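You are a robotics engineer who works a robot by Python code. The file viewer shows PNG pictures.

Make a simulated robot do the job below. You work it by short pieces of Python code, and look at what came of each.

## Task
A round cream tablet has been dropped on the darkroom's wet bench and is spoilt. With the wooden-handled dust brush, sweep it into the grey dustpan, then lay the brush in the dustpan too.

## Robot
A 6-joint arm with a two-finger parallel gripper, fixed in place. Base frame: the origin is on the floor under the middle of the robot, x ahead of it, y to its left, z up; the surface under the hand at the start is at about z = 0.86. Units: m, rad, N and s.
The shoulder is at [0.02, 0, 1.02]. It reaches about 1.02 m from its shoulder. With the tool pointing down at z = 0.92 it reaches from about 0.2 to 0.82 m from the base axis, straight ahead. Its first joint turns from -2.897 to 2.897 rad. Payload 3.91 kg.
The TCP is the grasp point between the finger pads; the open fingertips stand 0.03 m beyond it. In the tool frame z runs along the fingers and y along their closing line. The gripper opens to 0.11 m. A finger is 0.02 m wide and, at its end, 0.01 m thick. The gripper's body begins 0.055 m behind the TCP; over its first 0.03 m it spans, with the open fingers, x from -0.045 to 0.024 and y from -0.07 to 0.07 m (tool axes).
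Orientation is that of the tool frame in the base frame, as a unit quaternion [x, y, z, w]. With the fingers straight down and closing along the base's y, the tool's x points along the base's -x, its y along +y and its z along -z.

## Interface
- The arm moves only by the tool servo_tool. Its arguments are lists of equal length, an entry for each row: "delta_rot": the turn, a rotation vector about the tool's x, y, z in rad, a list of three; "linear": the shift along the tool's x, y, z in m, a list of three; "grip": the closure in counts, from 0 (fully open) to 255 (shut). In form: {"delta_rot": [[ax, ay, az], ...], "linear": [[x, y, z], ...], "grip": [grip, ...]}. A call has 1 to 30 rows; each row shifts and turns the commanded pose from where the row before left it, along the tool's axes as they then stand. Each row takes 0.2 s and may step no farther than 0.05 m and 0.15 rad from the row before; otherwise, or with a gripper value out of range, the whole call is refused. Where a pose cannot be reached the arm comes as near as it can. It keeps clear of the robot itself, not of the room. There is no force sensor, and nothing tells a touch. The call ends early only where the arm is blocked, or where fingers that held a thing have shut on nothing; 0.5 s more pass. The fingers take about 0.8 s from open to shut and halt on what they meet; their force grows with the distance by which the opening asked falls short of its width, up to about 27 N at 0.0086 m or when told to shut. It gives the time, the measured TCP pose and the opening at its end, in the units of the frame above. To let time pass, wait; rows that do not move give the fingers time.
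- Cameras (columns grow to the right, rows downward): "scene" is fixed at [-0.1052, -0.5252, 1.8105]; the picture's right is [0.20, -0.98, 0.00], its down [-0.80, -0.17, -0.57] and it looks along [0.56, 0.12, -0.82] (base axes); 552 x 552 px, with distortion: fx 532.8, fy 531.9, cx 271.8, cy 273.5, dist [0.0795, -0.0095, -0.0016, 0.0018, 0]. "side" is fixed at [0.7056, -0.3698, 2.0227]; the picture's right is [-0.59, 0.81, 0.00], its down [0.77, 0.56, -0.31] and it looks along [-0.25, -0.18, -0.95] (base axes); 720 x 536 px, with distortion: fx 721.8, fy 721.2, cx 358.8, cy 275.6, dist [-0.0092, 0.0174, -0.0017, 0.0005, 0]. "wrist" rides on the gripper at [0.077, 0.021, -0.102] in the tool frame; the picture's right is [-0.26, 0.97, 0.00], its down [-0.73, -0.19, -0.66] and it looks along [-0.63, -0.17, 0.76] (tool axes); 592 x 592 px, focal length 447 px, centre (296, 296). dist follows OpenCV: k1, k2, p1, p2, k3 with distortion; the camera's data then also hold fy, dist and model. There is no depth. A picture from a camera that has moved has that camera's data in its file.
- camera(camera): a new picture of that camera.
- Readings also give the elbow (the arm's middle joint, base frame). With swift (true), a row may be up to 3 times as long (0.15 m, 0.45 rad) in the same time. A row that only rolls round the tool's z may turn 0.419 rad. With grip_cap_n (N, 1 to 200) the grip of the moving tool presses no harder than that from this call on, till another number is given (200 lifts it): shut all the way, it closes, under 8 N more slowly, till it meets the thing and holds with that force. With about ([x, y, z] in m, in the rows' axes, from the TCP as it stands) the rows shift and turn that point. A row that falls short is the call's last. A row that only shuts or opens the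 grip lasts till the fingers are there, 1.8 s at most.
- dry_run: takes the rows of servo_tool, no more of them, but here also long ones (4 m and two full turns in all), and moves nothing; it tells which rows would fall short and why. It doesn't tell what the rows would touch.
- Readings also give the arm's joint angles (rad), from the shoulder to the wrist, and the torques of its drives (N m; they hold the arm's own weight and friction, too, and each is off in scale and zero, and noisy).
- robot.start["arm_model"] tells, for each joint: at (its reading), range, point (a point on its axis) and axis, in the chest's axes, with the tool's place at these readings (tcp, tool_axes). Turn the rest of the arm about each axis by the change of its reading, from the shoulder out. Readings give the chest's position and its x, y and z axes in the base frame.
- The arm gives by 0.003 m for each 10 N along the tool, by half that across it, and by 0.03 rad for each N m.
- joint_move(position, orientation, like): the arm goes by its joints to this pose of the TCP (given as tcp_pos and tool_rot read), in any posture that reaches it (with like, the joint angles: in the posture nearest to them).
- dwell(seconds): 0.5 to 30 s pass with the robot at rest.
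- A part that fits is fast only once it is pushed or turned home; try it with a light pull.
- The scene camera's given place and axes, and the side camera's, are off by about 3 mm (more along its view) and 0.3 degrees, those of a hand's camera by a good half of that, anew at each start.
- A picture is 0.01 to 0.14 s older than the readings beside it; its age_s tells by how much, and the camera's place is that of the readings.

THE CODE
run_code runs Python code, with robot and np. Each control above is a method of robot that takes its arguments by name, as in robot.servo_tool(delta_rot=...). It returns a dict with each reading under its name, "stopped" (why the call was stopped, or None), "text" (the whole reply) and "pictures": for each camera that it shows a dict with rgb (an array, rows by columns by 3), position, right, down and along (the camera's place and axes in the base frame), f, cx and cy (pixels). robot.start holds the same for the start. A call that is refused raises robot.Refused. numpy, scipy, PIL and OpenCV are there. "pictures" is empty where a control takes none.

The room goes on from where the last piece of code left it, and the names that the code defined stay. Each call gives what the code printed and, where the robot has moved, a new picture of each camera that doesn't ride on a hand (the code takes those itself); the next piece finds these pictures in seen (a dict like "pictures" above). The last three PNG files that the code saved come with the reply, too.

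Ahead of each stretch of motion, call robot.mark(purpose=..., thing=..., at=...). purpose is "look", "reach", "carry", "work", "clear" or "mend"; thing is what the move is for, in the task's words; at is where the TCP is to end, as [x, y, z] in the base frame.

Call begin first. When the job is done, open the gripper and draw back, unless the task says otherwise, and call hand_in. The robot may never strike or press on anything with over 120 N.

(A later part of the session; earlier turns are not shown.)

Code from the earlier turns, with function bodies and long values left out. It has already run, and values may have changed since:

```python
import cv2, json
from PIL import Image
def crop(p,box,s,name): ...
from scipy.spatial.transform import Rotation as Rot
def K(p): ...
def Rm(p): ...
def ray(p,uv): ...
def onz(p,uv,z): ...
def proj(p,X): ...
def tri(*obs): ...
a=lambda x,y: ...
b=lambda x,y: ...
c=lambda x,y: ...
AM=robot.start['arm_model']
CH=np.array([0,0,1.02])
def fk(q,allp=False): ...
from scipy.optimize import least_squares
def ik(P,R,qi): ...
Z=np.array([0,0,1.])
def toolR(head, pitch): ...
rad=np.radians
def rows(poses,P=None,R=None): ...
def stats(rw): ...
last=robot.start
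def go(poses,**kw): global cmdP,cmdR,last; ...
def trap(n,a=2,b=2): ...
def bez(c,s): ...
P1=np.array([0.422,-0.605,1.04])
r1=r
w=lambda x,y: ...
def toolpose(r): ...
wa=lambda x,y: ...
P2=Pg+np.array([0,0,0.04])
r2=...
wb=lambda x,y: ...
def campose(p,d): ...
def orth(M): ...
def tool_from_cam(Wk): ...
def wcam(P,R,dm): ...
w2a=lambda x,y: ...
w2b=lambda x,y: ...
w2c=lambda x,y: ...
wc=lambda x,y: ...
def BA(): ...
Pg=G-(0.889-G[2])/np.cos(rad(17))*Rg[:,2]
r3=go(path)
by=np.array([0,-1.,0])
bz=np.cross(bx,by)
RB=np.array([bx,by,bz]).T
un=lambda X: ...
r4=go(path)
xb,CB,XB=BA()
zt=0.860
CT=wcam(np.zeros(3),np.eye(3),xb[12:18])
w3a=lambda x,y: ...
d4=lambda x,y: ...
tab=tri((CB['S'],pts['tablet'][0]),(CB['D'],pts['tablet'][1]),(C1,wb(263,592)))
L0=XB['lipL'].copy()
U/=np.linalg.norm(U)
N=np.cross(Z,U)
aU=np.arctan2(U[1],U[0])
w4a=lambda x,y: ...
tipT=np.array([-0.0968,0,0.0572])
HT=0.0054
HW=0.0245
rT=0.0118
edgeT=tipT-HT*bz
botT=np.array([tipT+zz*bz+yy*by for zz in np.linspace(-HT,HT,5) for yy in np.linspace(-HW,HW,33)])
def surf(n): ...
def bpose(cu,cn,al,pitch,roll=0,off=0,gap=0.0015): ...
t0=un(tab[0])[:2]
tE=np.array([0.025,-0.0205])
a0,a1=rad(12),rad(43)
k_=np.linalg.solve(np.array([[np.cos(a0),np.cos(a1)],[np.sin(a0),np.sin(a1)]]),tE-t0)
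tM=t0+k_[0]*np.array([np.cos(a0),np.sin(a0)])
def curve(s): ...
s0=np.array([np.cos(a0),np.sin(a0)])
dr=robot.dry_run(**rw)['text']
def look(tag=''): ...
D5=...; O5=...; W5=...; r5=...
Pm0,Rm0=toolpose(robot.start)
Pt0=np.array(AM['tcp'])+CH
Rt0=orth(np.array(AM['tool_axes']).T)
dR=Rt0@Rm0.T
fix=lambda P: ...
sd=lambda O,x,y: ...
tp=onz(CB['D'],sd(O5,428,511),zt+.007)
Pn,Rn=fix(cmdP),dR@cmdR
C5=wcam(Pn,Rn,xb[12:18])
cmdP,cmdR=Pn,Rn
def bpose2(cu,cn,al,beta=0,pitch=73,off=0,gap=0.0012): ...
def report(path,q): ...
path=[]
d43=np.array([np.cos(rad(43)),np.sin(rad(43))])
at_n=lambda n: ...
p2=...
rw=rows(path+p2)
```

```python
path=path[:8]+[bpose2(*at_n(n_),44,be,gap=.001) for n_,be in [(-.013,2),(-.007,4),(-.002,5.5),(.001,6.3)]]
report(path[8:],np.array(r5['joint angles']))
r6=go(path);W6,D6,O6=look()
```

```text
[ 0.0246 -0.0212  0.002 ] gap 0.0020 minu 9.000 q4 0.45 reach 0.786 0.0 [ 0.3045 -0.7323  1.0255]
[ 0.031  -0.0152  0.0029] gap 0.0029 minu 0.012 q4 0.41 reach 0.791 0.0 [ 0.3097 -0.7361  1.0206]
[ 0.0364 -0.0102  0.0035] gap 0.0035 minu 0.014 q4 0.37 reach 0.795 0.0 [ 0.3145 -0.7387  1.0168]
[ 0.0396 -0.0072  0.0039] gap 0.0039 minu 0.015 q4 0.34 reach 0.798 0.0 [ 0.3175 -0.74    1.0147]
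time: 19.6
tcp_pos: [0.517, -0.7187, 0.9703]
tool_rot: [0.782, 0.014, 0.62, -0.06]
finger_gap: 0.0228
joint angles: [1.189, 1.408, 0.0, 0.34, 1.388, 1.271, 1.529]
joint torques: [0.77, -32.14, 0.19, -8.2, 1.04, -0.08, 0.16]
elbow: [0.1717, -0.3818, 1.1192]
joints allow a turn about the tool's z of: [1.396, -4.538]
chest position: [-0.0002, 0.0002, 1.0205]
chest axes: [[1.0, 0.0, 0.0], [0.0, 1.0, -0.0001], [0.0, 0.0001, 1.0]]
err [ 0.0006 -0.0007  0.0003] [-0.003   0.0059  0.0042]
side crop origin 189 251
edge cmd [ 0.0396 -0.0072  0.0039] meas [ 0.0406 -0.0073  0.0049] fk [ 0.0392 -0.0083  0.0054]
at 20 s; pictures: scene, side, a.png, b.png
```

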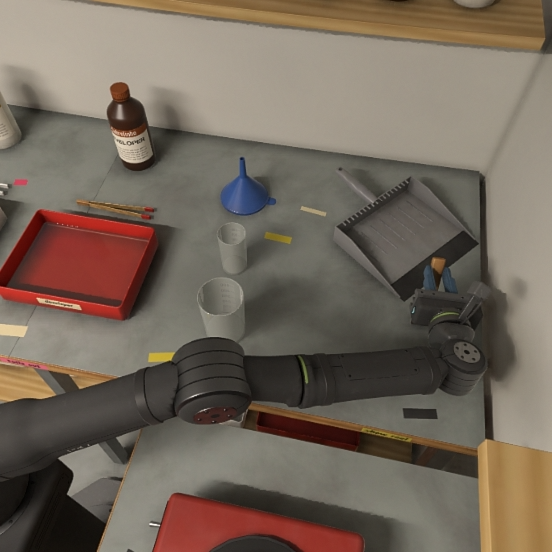

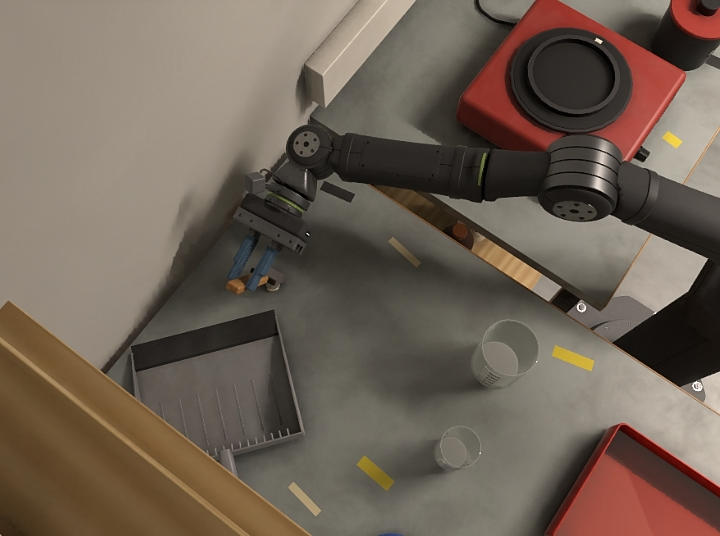

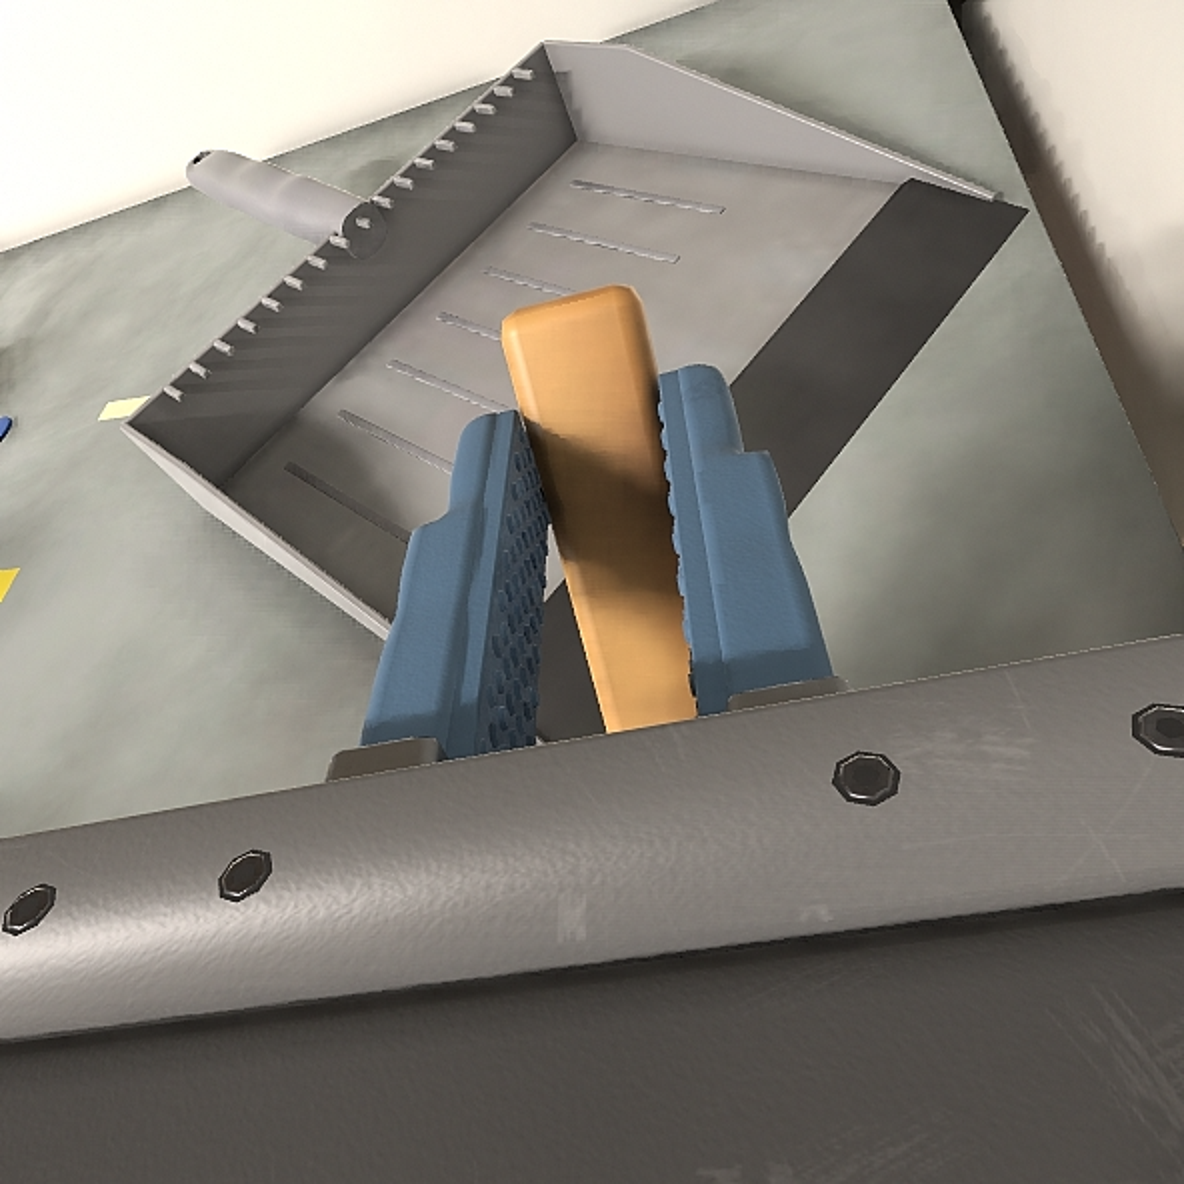

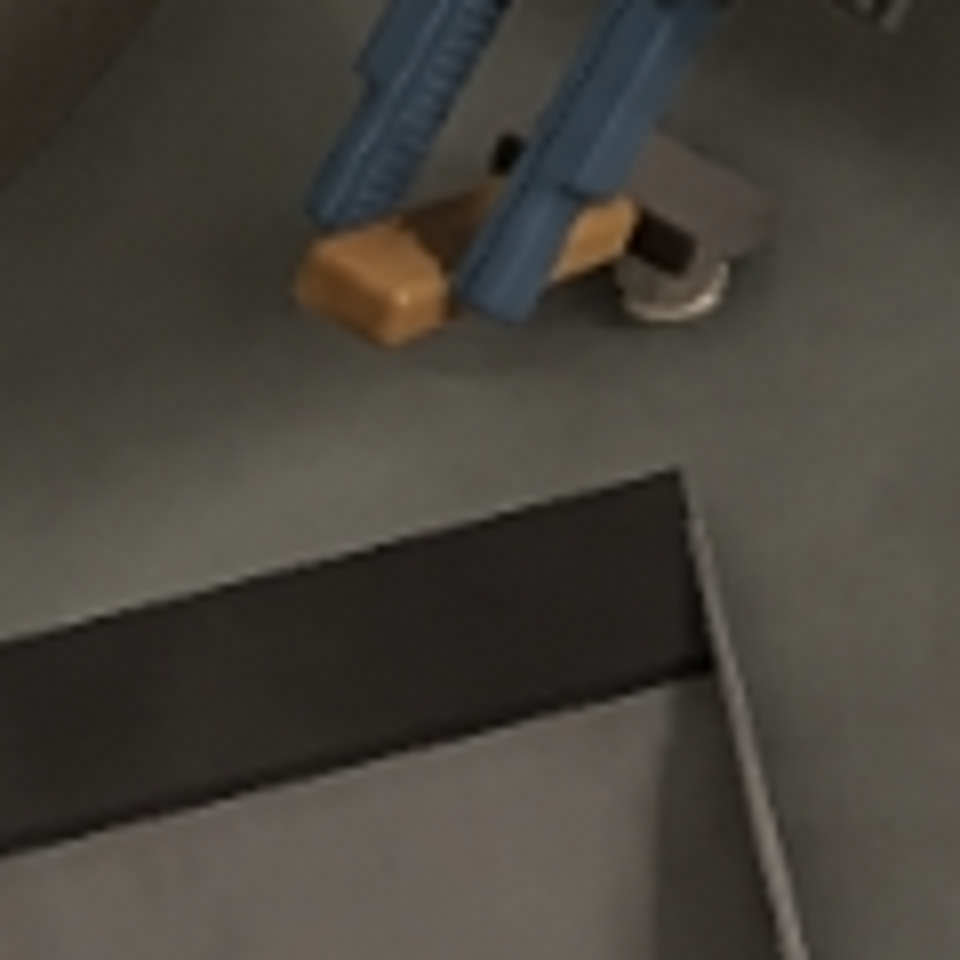

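```python
S6=seen['scene']
sph=np.array([[np.cos(a_)*np.cos(e_),np.sin(a_)*np.cos(e_),np.sin(e_)] for a_ in np.linspace(0,2*np.pi,24,endpoint=False) for e_ in np.linspace(-np.pi/2,np.pi/2,13)])
def rbox(x0,x1,hw,ht,r):
    c_=np.array([(x0+x1)/2,0,0]);h=np.array([(x1-x0)/2,hw,ht])-r
    return c_+np.sign(sph+1e-9)*h+r*sph
def hull(C,X): return cv2.convexHull(proj(C,X).astype(np.float32))
def sil(Wk):
    hsv=cv2.cvtColor(Wk['rgb'],cv2.COLOR_RGB2HSV);m=((hsv[...,0]>8)&(hsv[...,0]<24)&(hsv[...,1]>90)).astype(np.uint8);m[:,:200]=0;m[:,360:]=0
    cs=max(cv2.findContours(m,cv2.RETR_EXTERNAL,cv2.CHAIN_APPROX_NONE)[0],key=len)[:,0].astype(float);return cs
c5=sil(W5);c5=c5[(c5[:,1]<180)|((c5[:,0]<306)&(c5[:,1]>265))|((c5[:,1]>316)&(c5[:,0]<336))][::4]
c6=sil(W6);c6=c6[(c6[:,1]<182)|((c6[:,0]<304)&(c6[:,1]>290)&(c6[:,1]<360))][::3]
def dist(h,P): return np.array([cv2.pointPolygonTest(h,(float(x),float(y)),True)-.5 for x,y in P])
def f5(x):
    H=rbox(x[0],x[1],x[2],x[3],x[4]);R=Rot.from_rotvec([0,x[5],0]).as_matrix()@RB
    return np.r_[dist(hull(CT,tipT+[0,x[6],0]+H@R.T),c5),(x[2]-.012)/.0002,(x[3]-.0072)/.0005]
s5=least_squares(f5,[.043,.143,.012,.0072,.0035,0.001,0.0001],diff_step=None,x_scale=.001,jac=lambda x:np.array([(f5(x+1e-4*e)-f5(x-1e-4*e))/2e-4 for e in np.eye(7)]).T);print(s5.x,np.std(s5.fun))
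HB=rbox(*s5.x[:5]);HD=rbox(0,.043,HW,HT,.002)
def overlay(C,img,P,R,box,s,name):
    im=np.array(Image.fromarray(img).crop(box).resize(((box[2]-box[0])*s,(box[3]-box[1])*s),Image.BICUBIC));im=(255*(im/255.)**.7).astype(np.uint8)
    for M in (HB,HD):
        h=(hull(C,P+M@R.T)[:,0]+.5-box[:2])*s;cv2.polylines(im,[h.round().astype(np.int32)],True,(0,255,0),1)
    Image.fromarray(im).save(name)
piv=np.array([0.102,0,0])
def pose6(x):
    R=Rot.from_rotvec(x[3:]).as_matrix()@RB;return tipT+RB@piv+x[:3]-R@piv,R
def f6(x):
    P,R=pose6(x);return np.r_[dist(hull(CT,P+HB@R.T),c6),x[1]/.0005,x[3]/.02,x[5]/.02]
s6=least_squares(f6,[0,0,0,0,-.55,0],jac=lambda x:np.array([(f6(x+1e-4*e)-f6(x-1e-4*e))/2e-4 for e in np.eye(6)]).T,x_scale=[.001]*3+[.02]*3);print(s6.x,np.std(s6.fun))
Pb,Rb=pose6(s6.x);print(Pb,Rb,Pb+Rb@piv)
overlay(CT,W6['rgb'],Pb,Rb,(180,100,440,400),4,'a.png')
overlay(CB['D'],D6['rgb'],cmdP+cmdR@Pb,cmdR@Rb,(209,251,309,321),10,'b.png')
overlay(CB['D'],D5['rgb'],Pn+Rn@tipT,Rn@RB,(263,204,343,284),10,'c.png')
print('tip',un(cmdP+cmdR@Pb),'lowest',(cmdP+(Pb+HD@Rb.T)@cmdR.T)[:,2].min()-zt,'tablet',un(onz(CB['D'],sd(O6,672,268),zt+.007)))
```

```text
[ 0.0396  0.1388  0.0122  0.0075  0.0036 -0.0428 -0.0012] 1.58117701732197
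[-0.0148 -0.0007  0.0048 -0.0032 -0.804  -0.0152] 0.4869968098891736
[-0.104   0.0008 -0.0174] [[ 0.8787 -0.0148  0.4771]
 [-0.0144 -0.9999 -0.0045]
 [ 0.4771 -0.0029 -0.8789]] [-0.0144 -0.0007  0.0313]
tip [-0.0166 -0.0638  0.0126] lowest 0.008400748604445063 tablet [-0.0093 -0.0413  0.007 ]
at 20 s; pictures: a.png, b.png, c.png
```

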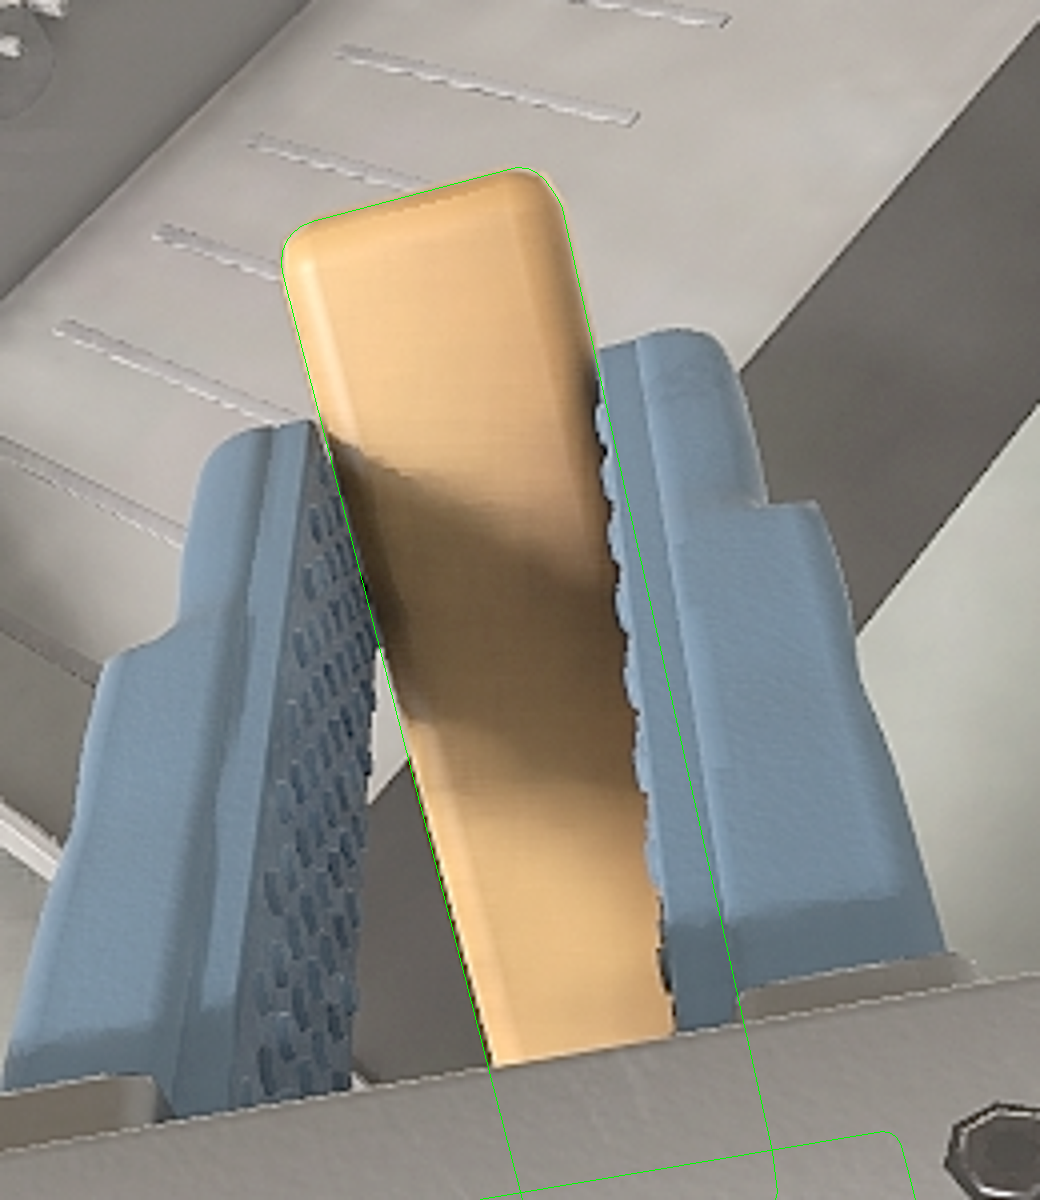

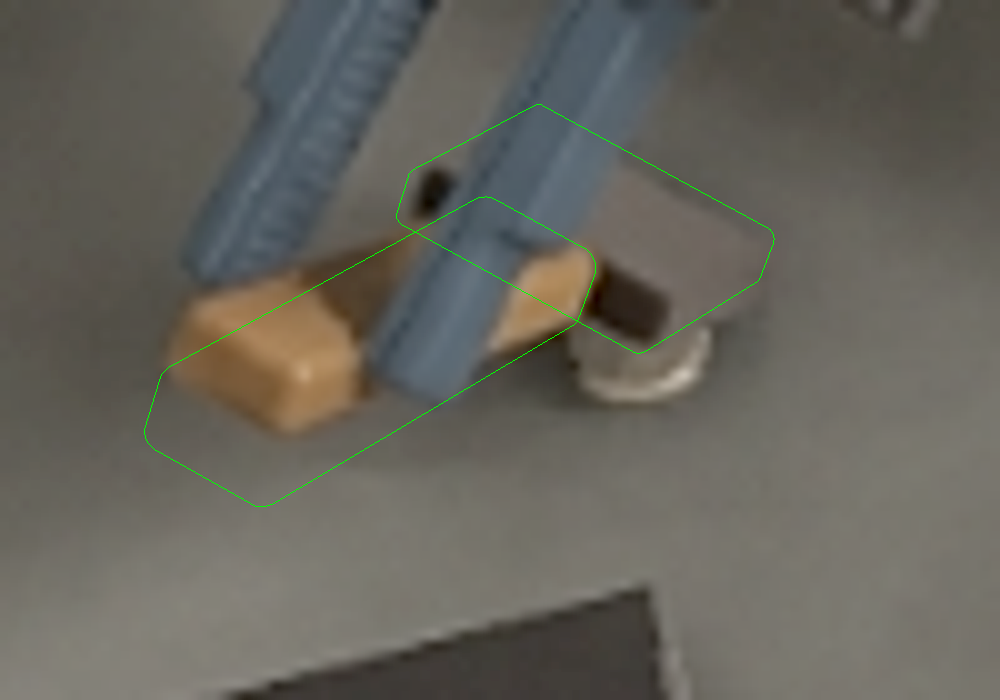

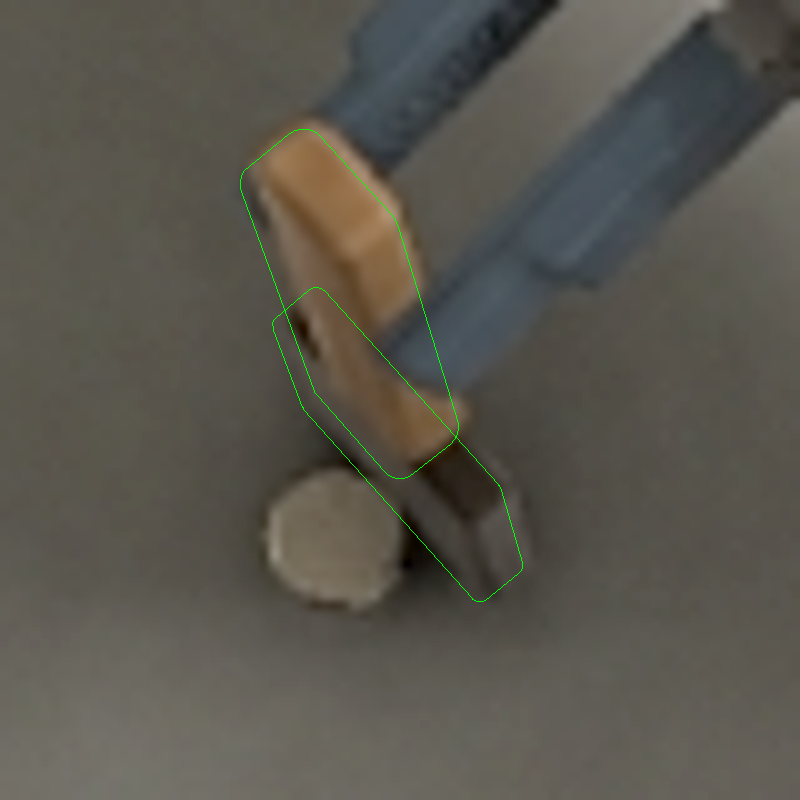

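```python
W6b=robot.camera(camera='wrist')['pictures']['wrist']
print('diff',np.abs(W6b['rgb'].astype(int)-W6['rgb']).mean())
Dav=np.mean([robot.camera(camera='side')['pictures']['side']['rgb'] for _ in range(4)],0).astype(np.uint8)
def show(img,box,s,name,g=.65):
    im=np.array(Image.fromarray(img).crop(box).resize(((box[2]-box[0])*s,(box[3]-box[1])*s),Image.BICUBIC)).astype(float);im=(im-im.min())/(np.percentile(im,99.7)-im.min());Image.fromarray((255*np.clip(im,0,1)**g).astype(np.uint8)).save(name)
show(Dav,(209,241,309,321),10,'a.png',.8)
show(W6b['rgb'],(220,125,380,375),5,'b.png',1)
show(W5['rgb'],(210,95,370,375),4,'c.png',.8)
```

```text
diff 0.9174665586194303
at 20 s; pictures: a.png, b.png, c.png
```

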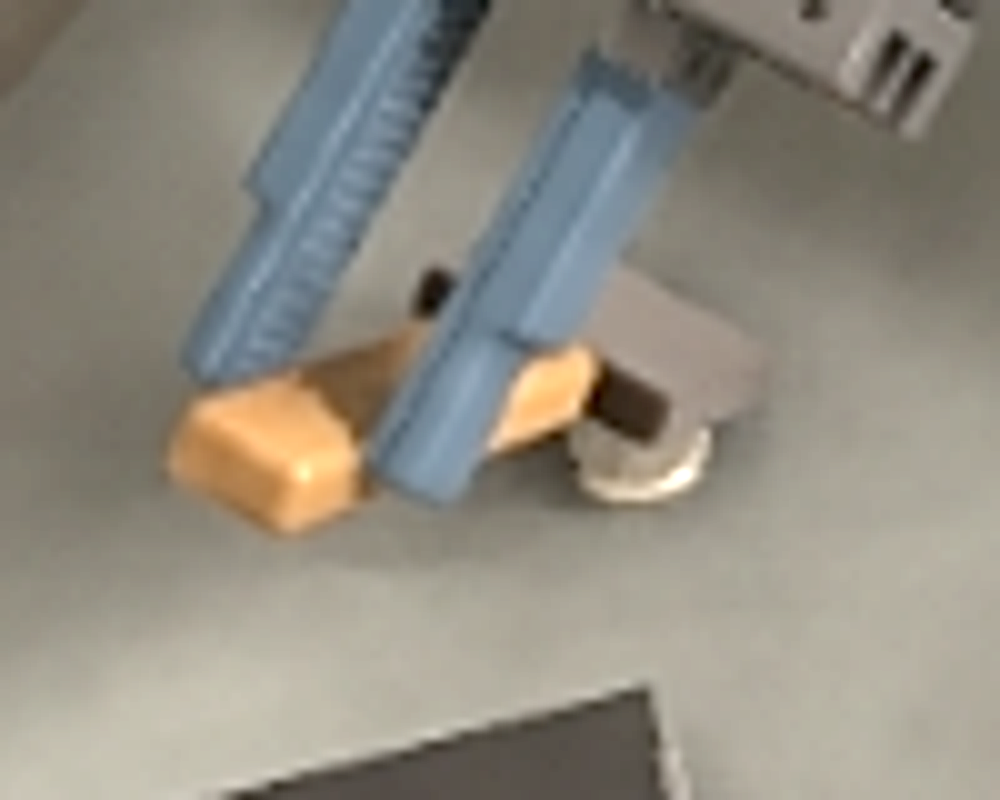

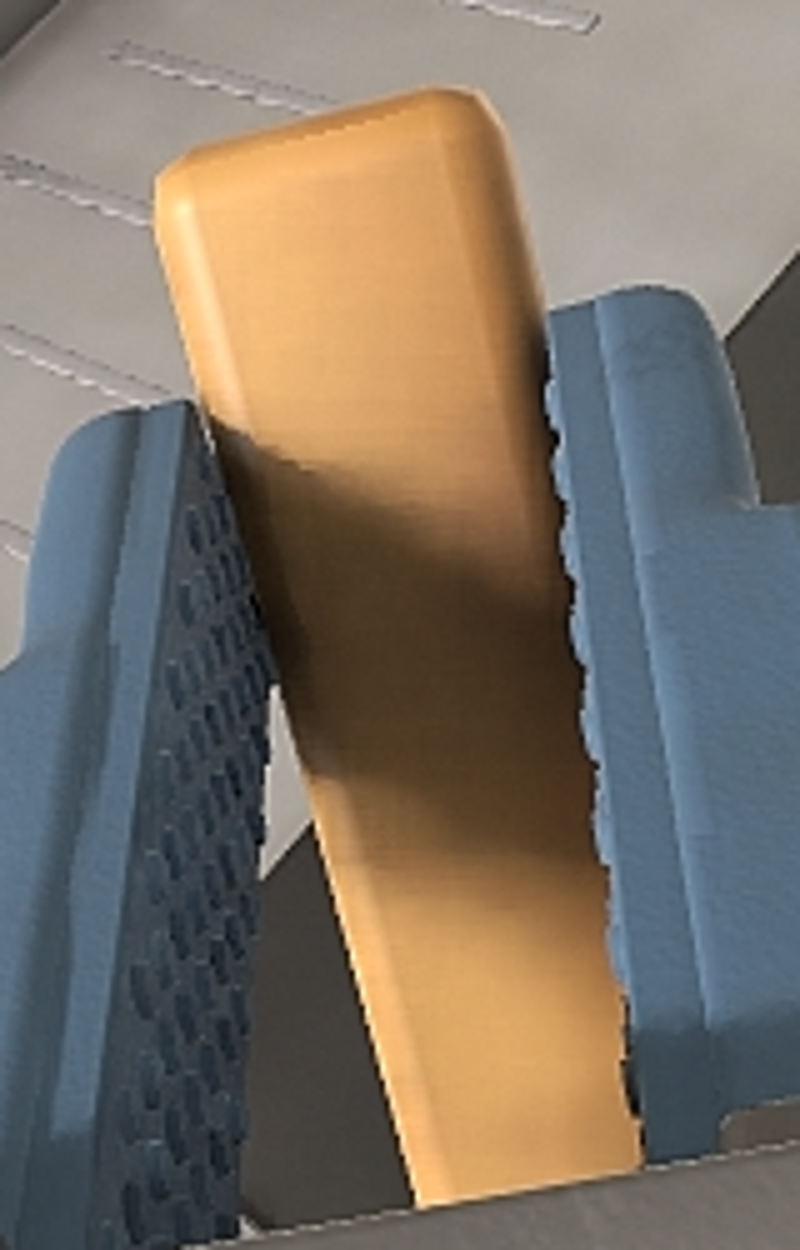

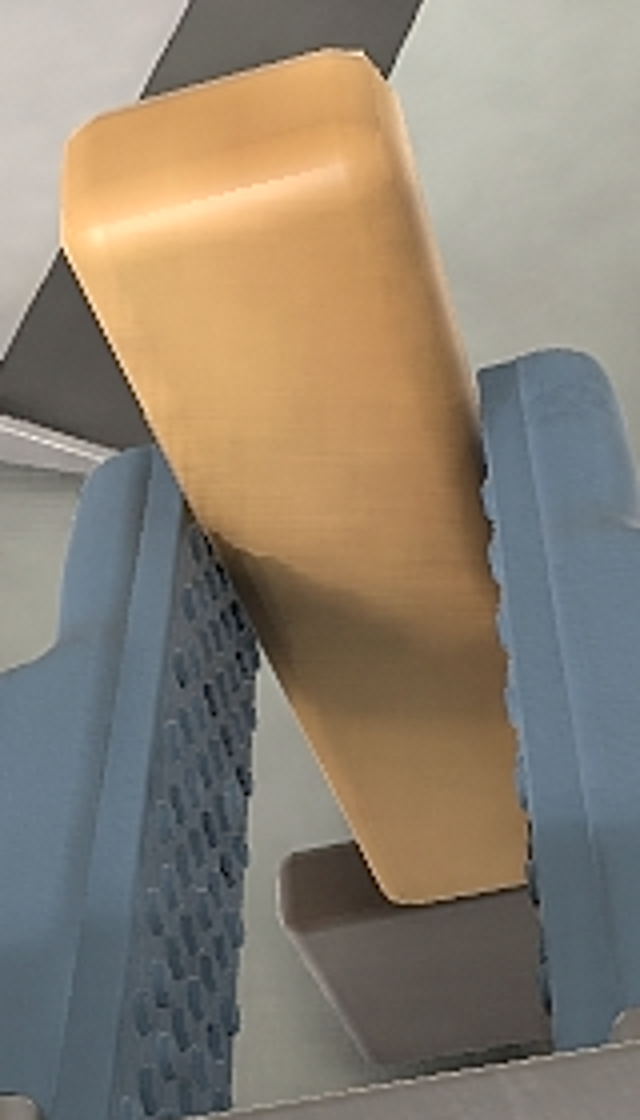

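```python
cv=lambda L,o,s:np.array(L,float)/s+np.array(o)-.5
w5h=cv([(140,100),(300,54),(88,122),(63,190),(66,148),(65,250),(110,340),(150,425),(265,660),(350,835),(385,895),(430,902),(515,886),(360,52),(390,85),(425,200),(470,355)],(210,95),4)
w5d=cv([(279,890),(320,847),(325,1000),(365,1058),(420,1059),(540,1038)],(210,95),4)
w6h=cv([(230,139),(410,91),(156,178),(157,240),(195,380),(285,715),(320,840),(412,1180),(478,93),(502,128),(522,210),(543,300)],(220,125),5)
d6h=cv([(168,460),(185,408),(240,384),(400,326),(230,507),(288,534),(330,519),(520,443),(590,400),(580,343)],(209,241),10)
d6d=cv([(415,298),(428,268),(660,287),(740,337),(770,365),(762,400),(710,423),(650,444),(610,424)],(209,241),10)
d5h=cv([(244,165),(295,120),(350,152),(398,210),(420,280),(466,412),(410,462),(275,250)],(263,204),10)
d5d=cv([(286,312),(310,395),(490,592),(531,560),(515,490)],(263,204),10)
def dist(h,P): return np.array([cv2.pointPolygonTest(h,(float(x),float(y)),True) for x,y in P])
def meanpose(Wk,Pc,Rc):
    p,R=tool_from_cam(Wk);return (p+Pc)/2,orth(R+Rc)
T5=meanpose(W5,Pn,Rn);T6=meanpose(W6,cmdP,cmdR)
def ff(x):
    H=rbox(*x[:5]);Hd=rbox(0,x[5],HW,x[6],.0015);r=[]
    for xx,Tk,wh,wd,dh,dd in ((x[7:13],T5,w5h,w5d,d5h,d5d),(x[13:19],T6,w6h,None,d6h,d6d)):
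        P,R=pose6(xx);r.append(dist(hull(CT,P+H@R.T),wh)/.5)
        if wd is not None:r.append(dist(hull(CT,P+Hd@R.T),wd)/.5)
        Pw,Rw=Tk[0]+Tk[1]@P,Tk[1]@R
        r+=[dist(hull(CB['D'],Pw+H@Rw.T),dh+x[19:21]*1000)/.5,dist(hull(CB['D'],Pw+Hd@Rw.T),dd+x[19:21]*1000)/.5,xx[[1,3,5]]/[.001,.02,.02]]
    r+=[x[[7,9,11]]/[.0015,.0015,.02],[(x[1]-.143)/.001,(x[2]-.012)/.0004,(x[6]-HT)/.0005]]
    return np.concatenate(r)
x0=np.r_[.043,.143,.012,.0072,.0035,.043,HT,np.zeros(6),-.01,0,0,0,-.65,0,0,0]
sf=least_squares(ff,x0,jac=lambda x:np.array([(ff(x+1e-4*e)-ff(x-1e-4*e))/2e-4 for e in np.eye(21)]).T,x_scale='jac')
x=sf.x;print(x[:7],x[7:13],x[13:19],x[19:],np.std(sf.fun))
HB=rbox(*x[:5]);HD=rbox(0,x[5],HW,x[6],.0015)
for xx,Tk in ((x[7:13],T5),(x[13:19],T6)):
    Pb,Rb=pose6(xx);print('tip',Pb,'axis',Rb[:,0],np.degrees(np.arctan2(-Rb[2,0],Rb[0,0])),'piv',Pb+Rb@piv)
    print([un(Tk[0]+Tk[1]@(Pb+Rb@[0,yy,zz])) for yy in (-HW,HW) for zz in (-HT,HT)])
overlay(CT,W6['rgb'],Pb,Rb,(180,100,440,400),4,'a.png')
overlay(CB['D'],Dav,T6[0]+T6[1]@Pb,T6[1]@Rb,(209,251,309,321),10,'b.png')
```

```text
[0.0428 0.1426 0.012  0.0075 0.0044 0.0421 0.0053] [-0.     -0.0001  0.001   0.0047 -0.007  -0.0014] [-0.016   0.0002 -0.0012  0.0238 -0.6753 -0.0043] [-0.0013  0.0012] 0.6600117388246541
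tip [-0.097  -0.0001  0.0575] axis [ 0.9554  0.0001 -0.2953] 17.173982210450674 piv [ 0.0004 -0.0001  0.0274]
[array([-0.0577, -0.1036,  0.0031]), array([-0.0674, -0.1083,  0.0037]), array([-0.079 , -0.0595,  0.0031]), array([-0.0887, -0.0642,  0.0037])]
tip [-0.1108  0.0007 -0.0115] axis [ 0.9328 -0.005   0.3602] -21.11500206419785 piv [-0.0156  0.0002  0.0252]
[array([ 0.0069, -0.0742,  0.0004]), array([ 0.001 , -0.0809,  0.0064]), array([-0.0279, -0.04  ,  0.0046]), array([-0.0338, -0.0467,  0.0106])]
at 20 s; pictures: a.png, b.png
```

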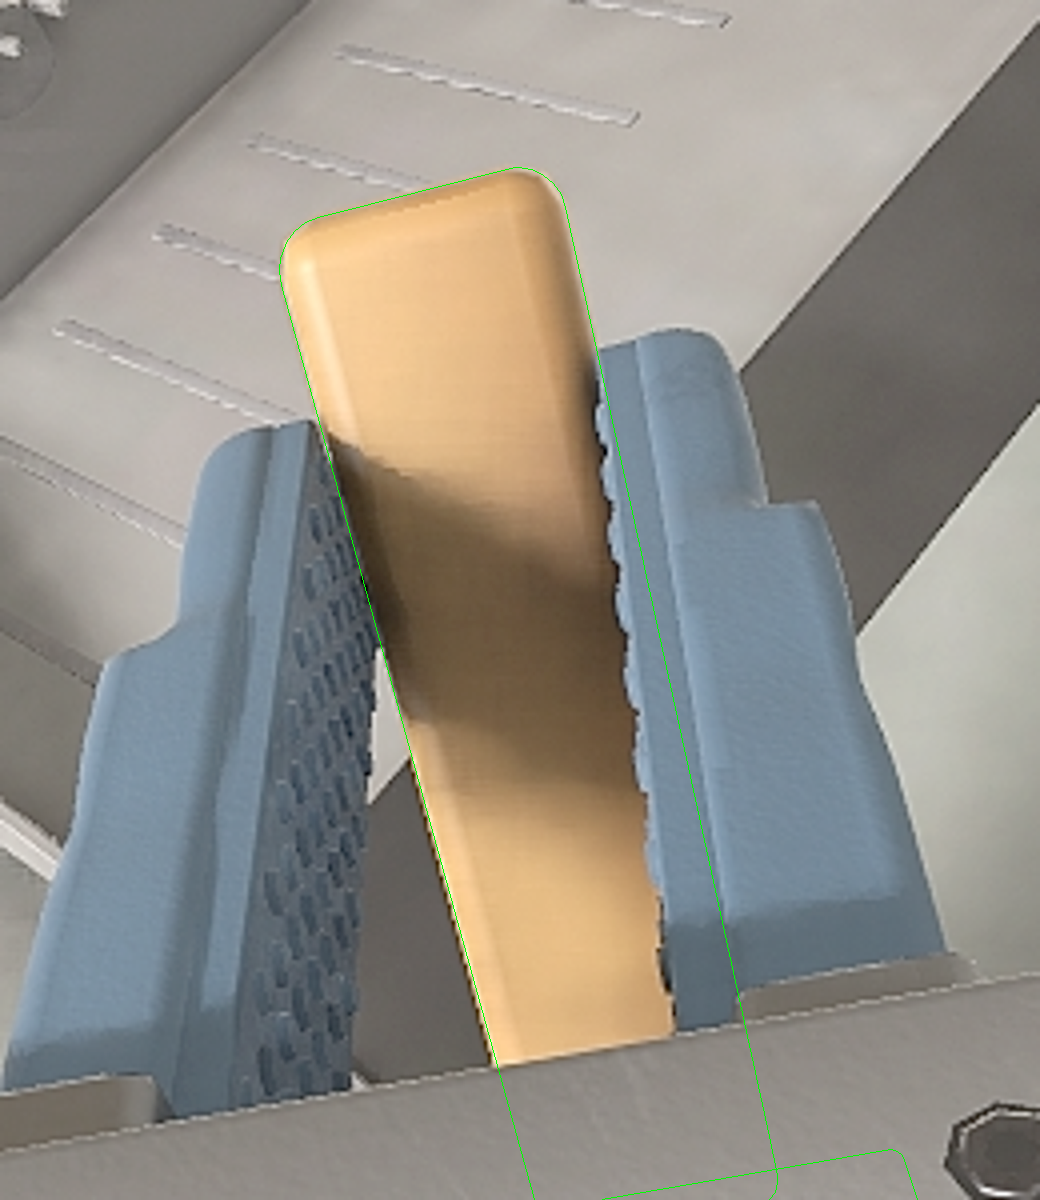

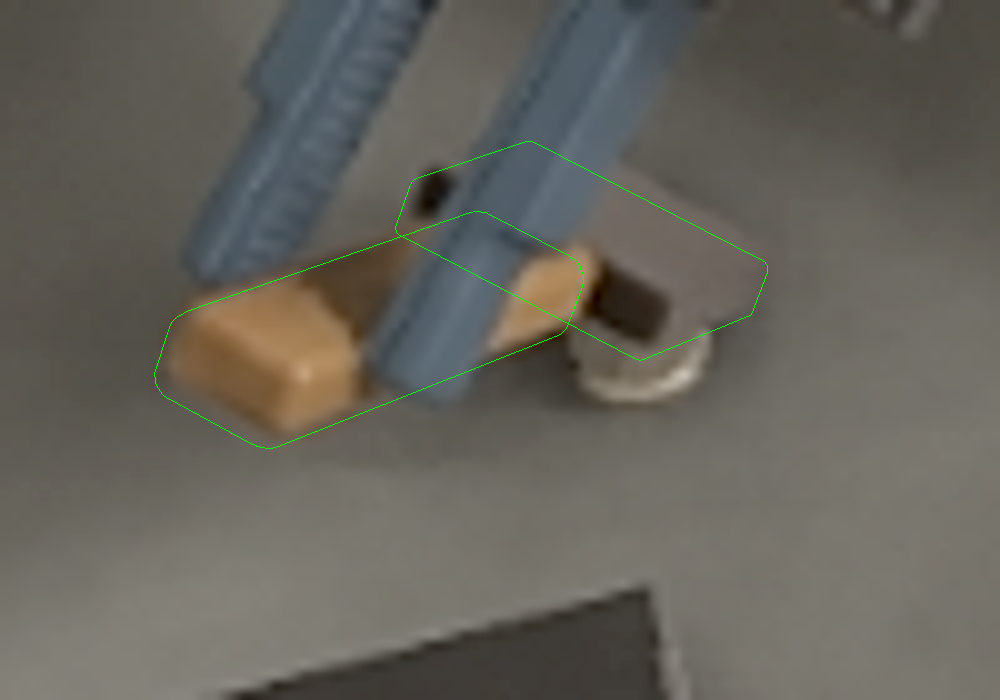

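```python
xfit=x.copy()
Pb0,Rb0=pose6(x[7:13]);Pb6,Rb6=pose6(x[13:19])
Rrel=Rb6@Rb0.T;M=(np.eye(3)-Rrel)[np.ix_([0,2],[0,2])];cc=np.linalg.solve(M,(Pb6-Rrel@Pb0)[[0,2]]);PV=np.array([cc[0],0,cc[1]]);print('pivot',PV)
def inhand(th):   # th: degrees turned back from the first grasp
    Ry=Rot.from_rotvec([0,-rad(th),0]).as_matrix();return PV+Ry@(np.array([Pb0[0],0,Pb0[2]])-PV),Ry@Rot.from_rotvec([0,-.007,0]).as_matrix()@RB
th6=38.3
corner=np.array([0,-HW,-HT])
p_,r_=inhand(th6);pin=cmdP+cmdR@(p_+r_@corner);print(p_,un(pin))
def standup(s,th1=22):
    R=Rot.from_rotvec(U*rad(6.3*(1-s))).as_matrix()@toolR(aU+rad(44),rad(73+4*s))
    p_,r_=inhand(th6+(th1-th6)*s);return pin-R@(p_+r_@corner),R,255
for s in (0,.2,.4,.7,1):print(standup(s)[0]-cmdP)
robot.mark(purpose='mend',thing='dust brush, turned in the fingers',at=standup(1)[0].tolist())
r7=go([standup(s) for s in (.1,.25,.4,.47)]);W7,D7,O7=look()
```

```text
pivot [-0.0045  0.      0.0032]
[-0.1108  0.     -0.0115] [ 0.0055 -0.0741 -0.0001]
[0. 0. 0.]
[-0.0059  0.0011  0.0014]
[-0.0119  0.0022  0.0025]
[-0.021   0.004   0.0034]
[-0.0302  0.0059  0.0035]
time: 20.8
tcp_pos: [0.5036, -0.715, 0.9717]
tool_rot: [0.782, 0.021, 0.622, -0.045]
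finger_gap: 0.0228
joint angles: [1.201, 1.361, 0.0, 0.435, 1.401, 1.262, 1.449]
joint torques: [0.58, -33.57, 0.25, -9.36, 1.05, 0.13, 0.21]
elbow: [0.1697, -0.375, 1.1374]
joints allow a turn about the tool's z of: [1.571, -4.363]
chest position: [-0.0002, 0.0001, 1.0205]
chest axes: [[1.0, 0.0, 0.0], [0.0, 1.0, 0.0], [0.0, 0.0, 1.0]]
err [ 0.0012  0.0004 -0.0011] [ 0.0022  0.0018 -0.0018]
side crop origin 193 243
edge cmd [ 0.0296 -0.0171  0.0063] meas [ 0.0313 -0.0167  0.0063] fk [ 0.0295 -0.0158  0.0054]
at 21 s; pictures: scene, side, a.png, b.png
```

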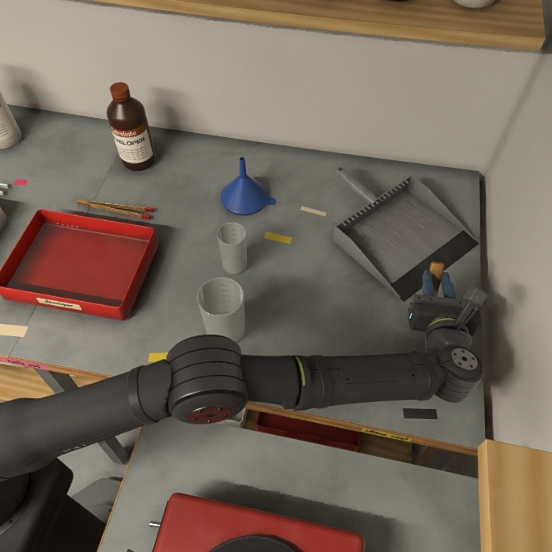

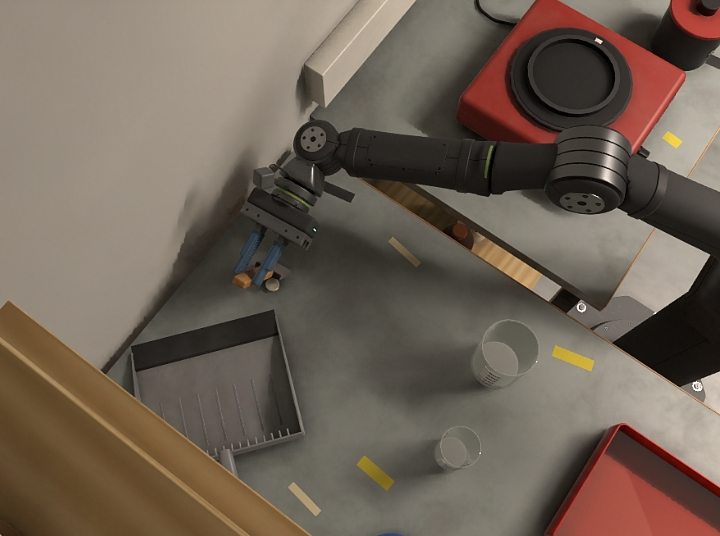

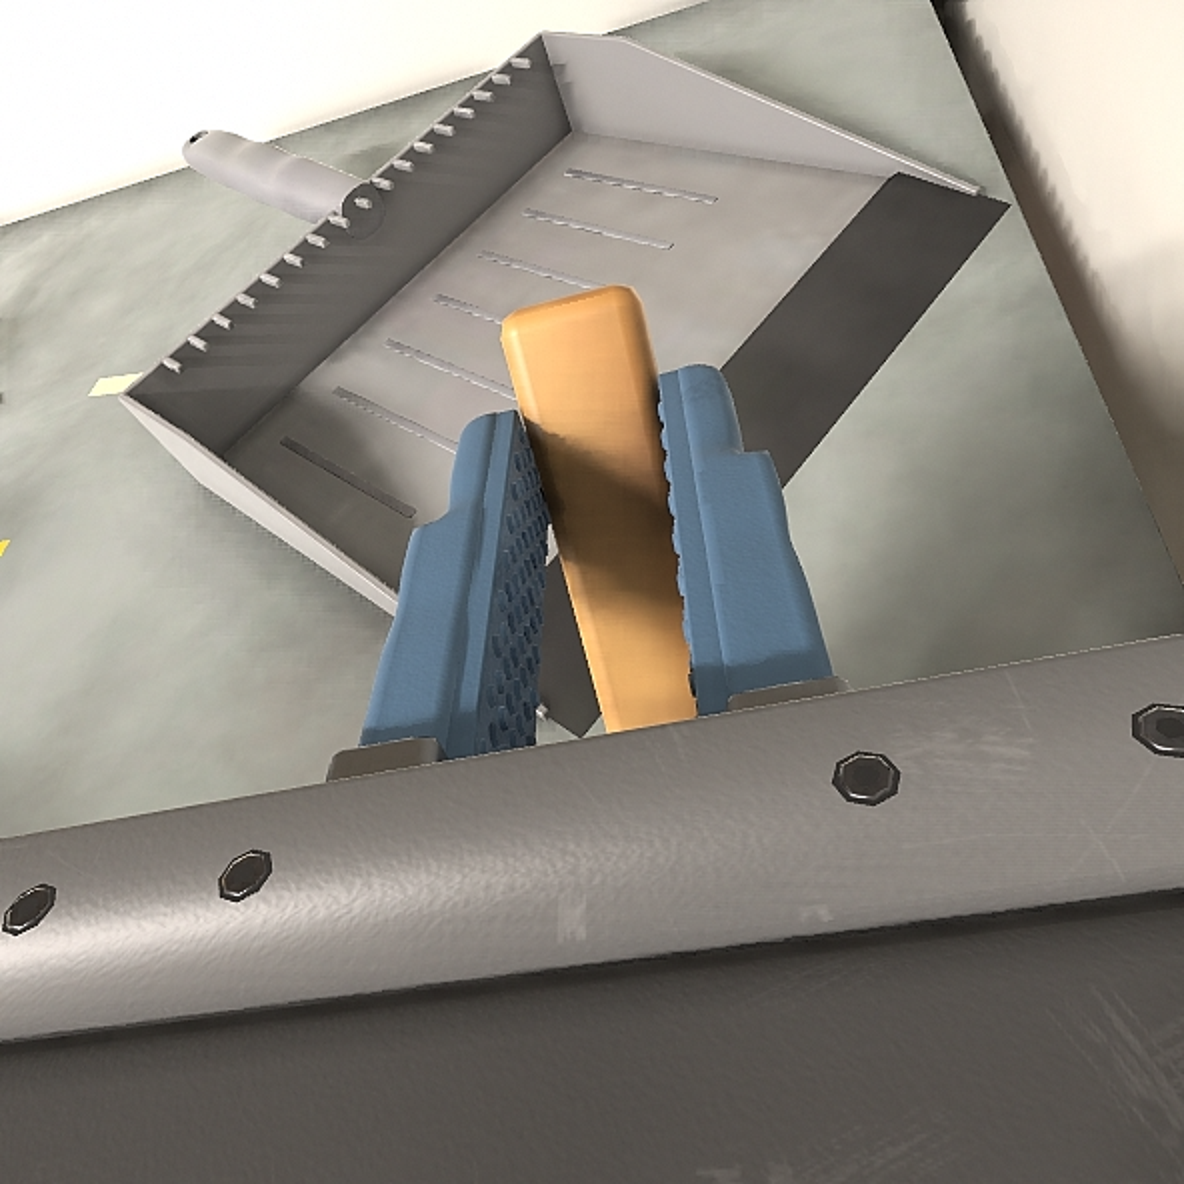

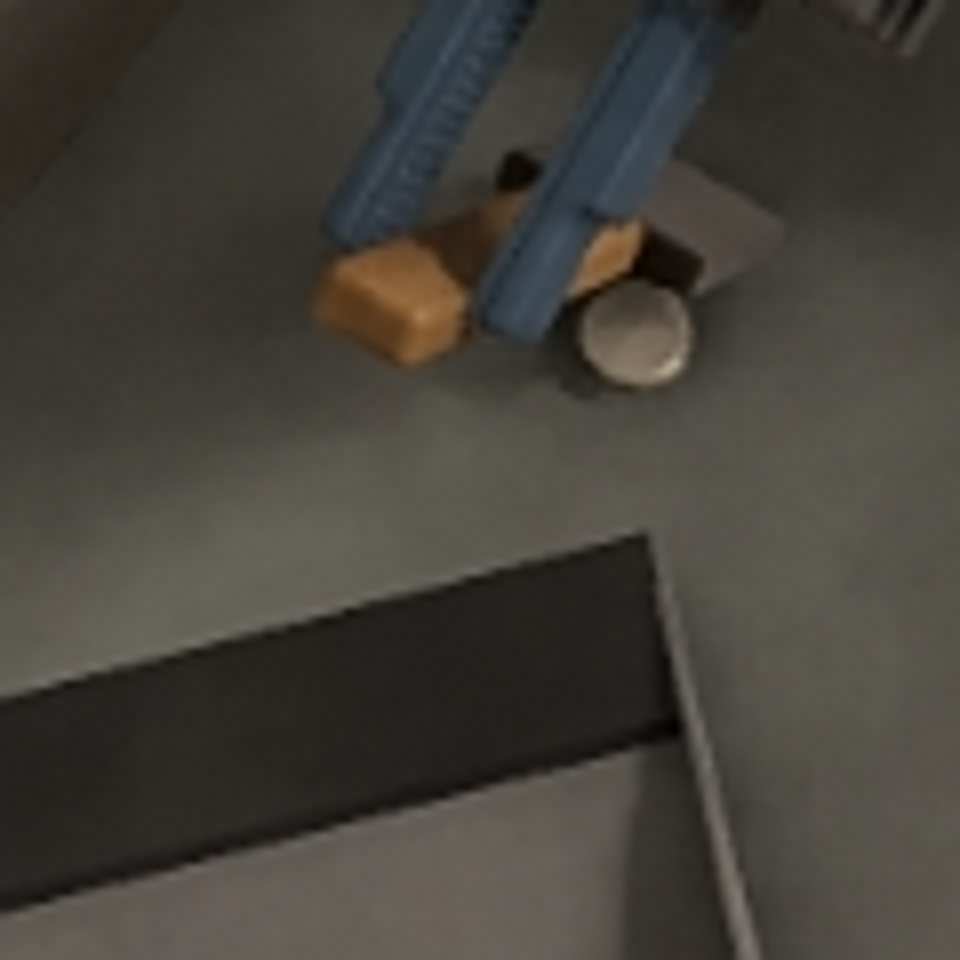

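```python
print('handle change',np.abs(W7['rgb'][150:360,270:325].astype(int)-W6['rgb'][150:360,270:325]).mean())
tipN,RBn=inhand(th6)
edgeT=tipN-HT*RBn[:,2]
botT=np.array([tipN+RBn@[0,yy,zz] for zz in np.linspace(-HT,HT,5) for yy in np.linspace(-HW,HW,49)])
t7=un(onz(CB['D'],sd(O7,636,333),zt+.007))[:2];print('tablet',t7,'edge',un(cmdP+cmdR@edgeT),'lowest',(cmdP+botT@cmdR.T)[:,2].min()-zt)
C7=wcam(*meanpose(W7,cmdP,cmdR),xb[12:18]);print('lip',un(onz(C7,w(582,739),zt)),un(onz(C7,w(1009,205),zt)),un(onz(C7,w(786,483),zt)),'crest',un(onz(C7,w(722,372),zt+.008)),un(onz(C7,w(899,173),zt+.008)))
C6=wcam(*T6,xb[12:18]);print('lip',un(onz(C6,w(1029,210),zt)),un(onz(C6,w(791,516),zt)),'crest',un(onz(C6,w(733,386),zt+.008)),un(onz(C6,w(911,179),zt+.008)))
AL=45;dA=np.array([np.cos(rad(AL)),np.sin(rad(AL))]);at_n=lambda n:t7+dA*(n-t7[1])/dA[1]
n7=t7[1]
pa=[bpose2(*at_n(n7+dn),AL,4,pi,off=.005,gap=g) for dn,pi,g in [(-.0135,77,.0026),(-.012,81,.0026),(-.010,85,.0024),(-.007,88,.002),(-.004,89,.0016)]]
pa+=[bpose2(*at_n(n_),AL,4,89,off=.005,gap=.0016) for n_ in n7-.004+trap(12,0,1)*(.010-n7+.004)]
pb=[bpose2(*at_n(n_),al,be,pi,off=.005,gap=.0016) for n_,be,al,pi in [(.015,4,45,89),(.022,4,45,89),(.03,3,44,89),(.037,1,44,90),(.044,-3,43,91),(.05,-8,43,93),(.056,-12,42,95),(.063,-12,41,96),(.07,-10,40,96),(.077,-8,38,96)]]
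report(pa,np.array(r7['joint angles']));print();report(pb,np.array([1.1,1.4,0,.3,1.3,1.2,1.5]))
rw=rows(pa+pb);print(stats(rw));print(robot.dry_run(**rw)['text'])
q,_=ik(*pb[-1][:2],np.array([1.1,1.4,0,.3,1.3,1.2,1.5]));print(q,fk(q,True)[2])
```

```text
handle change 9.715064935064936
tablet [-0.0085 -0.0413] edge [-0.0215 -0.0664  0.0044] lowest 0.0033961432479862053
lip [ 0.0009 -0.0004  0.    ] [0.2423 0.0007 0.    ] [0.1016 0.0002 0.    ] crest [0.1277 0.0415 0.008 ] [0.2394 0.0409 0.008 ]
lip [0.2427 0.0004 0.    ] [0.0992 0.0002 0.    ] crest [0.131 0.042 0.008] [0.2397 0.0413 0.008 ]
[-0.0268 -0.0667  0.0038] gap 0.0038 minu 9.000 q4 0.45 reach 0.786 0.0 [ 0.2928 -0.7368  1.0096]
[-0.0253 -0.0652  0.0038] gap 0.0038 minu 9.000 q4 0.47 reach 0.784 0.0 [ 0.2852 -0.737   0.997 ]
[-0.0233 -0.0632  0.0036] gap 0.0036 minu 9.000 q4 0.48 reach 0.782 0.0 [ 0.2791 -0.737   0.9836]
[-0.0203 -0.0602  0.0032] gap 0.0032 minu 9.000 q4 0.48 reach 0.782 0.0 [ 0.2773 -0.7367  0.9729]
[-0.0173 -0.0572  0.0028] gap 0.0028 minu 9.000 q4 0.48 reach 0.782 0.0 [ 0.2796 -0.7363  0.969 ]
[-0.0125 -0.0524  0.0028] gap 0.0028 minu 9.000 q4 0.47 reach 0.784 0.0 [ 0.2864 -0.7356  0.969 ]
[-0.0076 -0.0476  0.0028] gap 0.0028 minu 9.000 q4 0.45 reach 0.786 0.0 [ 0.2931 -0.7348  0.969 ]
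[-0.0028 -0.0428  0.0028] gap 0.0028 minu 9.000 q4 0.44 reach 0.787 0.0 [ 0.2999 -0.7341  0.969 ]
[ 0.002  -0.038   0.0028] gap 0.0028 minu 9.000 q4 0.42 reach 0.789 0.0 [ 0.3067 -0.7334  0.969 ]
[ 0.0068 -0.0332  0.0028] gap 0.0028 minu 9.000 q4 0.41 reach 0.791 0.0 [ 0.3134 -0.7326  0.969 ]
[ 0.0116 -0.0283  0.0028] gap 0.0028 minu 9.000 q4 0.39 reach 0.793 0.0 [ 0.3202 -0.7319  0.969 ]
[ 0.0164 -0.0235  0.0028] gap 0.0028 minu 9.000 q4 0.37 reach 0.795 0.0 [ 0.327  -0.7312  0.969 ]
[ 0.0212 -0.0187  0.0028] gap 0.0028 minu 9.000 q4 0.35 reach 0.797 0.0 [ 0.3337 -0.7305  0.969 ]
[ 0.026  -0.0139  0.0028] gap 0.0028 minu 0.007 q4 0.33 reach 0.799 0.0 [ 0.3405 -0.7297  0.969 ]
[ 0.0309 -0.0091  0.0028] gap 0.0028 minu 0.006 q4 0.31 reach 0.801 0.0 [ 0.3473 -0.729   0.969 ]
[ 0.0357 -0.0043  0.0029] gap 0.0029 minu 0.011 q4 0.29 reach 0.803 0.0 [ 0.354  -0.7283  0.9691]
[ 0.0381 -0.0019  0.0034] gap 0.0034 minu 0.014 q4 0.28 reach 0.804 0.0 [ 0.3574 -0.7279  0.9695]

[0.0431 0.0031 0.0043] gap 0.0037 minu 0.019 q4 0.25 reach 0.806 0.0 [ 0.3645 -0.7271  0.9705]
[0.0501 0.0101 0.0056] gap 0.0037 minu 0.026 q4 0.21 reach 0.809 0.0 [ 0.3743 -0.7261  0.9718]
[0.0579 0.0182 0.0075] gap 0.0041 minu 0.034 q4 0.21 reach 0.809 0.0 [ 0.3863 -0.7198  0.9763]
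[0.0649 0.0252 0.0093] gap 0.0046 minu 0.041 q4 0.20 reach 0.810 0.0 [ 0.3966 -0.7158  0.9796]
[0.0717 0.0323 0.0101] gap 0.0041 minu 0.048 q4 0.25 reach 0.806 0.0 [ 0.4091 -0.7052  0.9864]
[0.0777 0.0383 0.0102] gap 0.0031 minu 0.053 q4 0.27 reach 0.804 0.0 [ 0.4199 -0.697   0.9908]
[0.0835 0.0444 0.0093] gap 0.0068 minu 0.059 q4 0.32 reach 0.800 0.0 [ 0.4291 -0.6869  0.9911]
[0.0903 0.0515 0.0079] gap 0.0054 minu 0.066 q4 0.31 reach 0.800 0.0 [ 0.4365 -0.6827  0.9858]
[0.0971 0.0586 0.0074] gap 0.0049 minu 0.073 q4 0.29 reach 0.803 0.0 [ 0.4436 -0.681   0.9807]
[0.1037 0.0658 0.0068] gap 0.0043 minu 0.080 q4 0.29 reach 0.802 0.0 [ 0.4508 -0.6753  0.9752]
(27, np.float64(0.0146), np.float64(0.0698))
every row is in reach
[1.003  1.4829 0.     0.2948 1.7244 1.0133 1.2046] [array([0.02, 0.  , 0.85]), array([0.02, 0.  , 1.02]), array([ 0.0875, -0.1058,  1.031 ]), array([ 0.2435, -0.3505,  1.0867]), array([ 0.3076, -0.4508,  1.0311]), array([ 0.4508, -0.6753,  0.9752]), array([ 0.5208, -0.6758,  0.9764])]
at 21 s; pictures: scene, side
```

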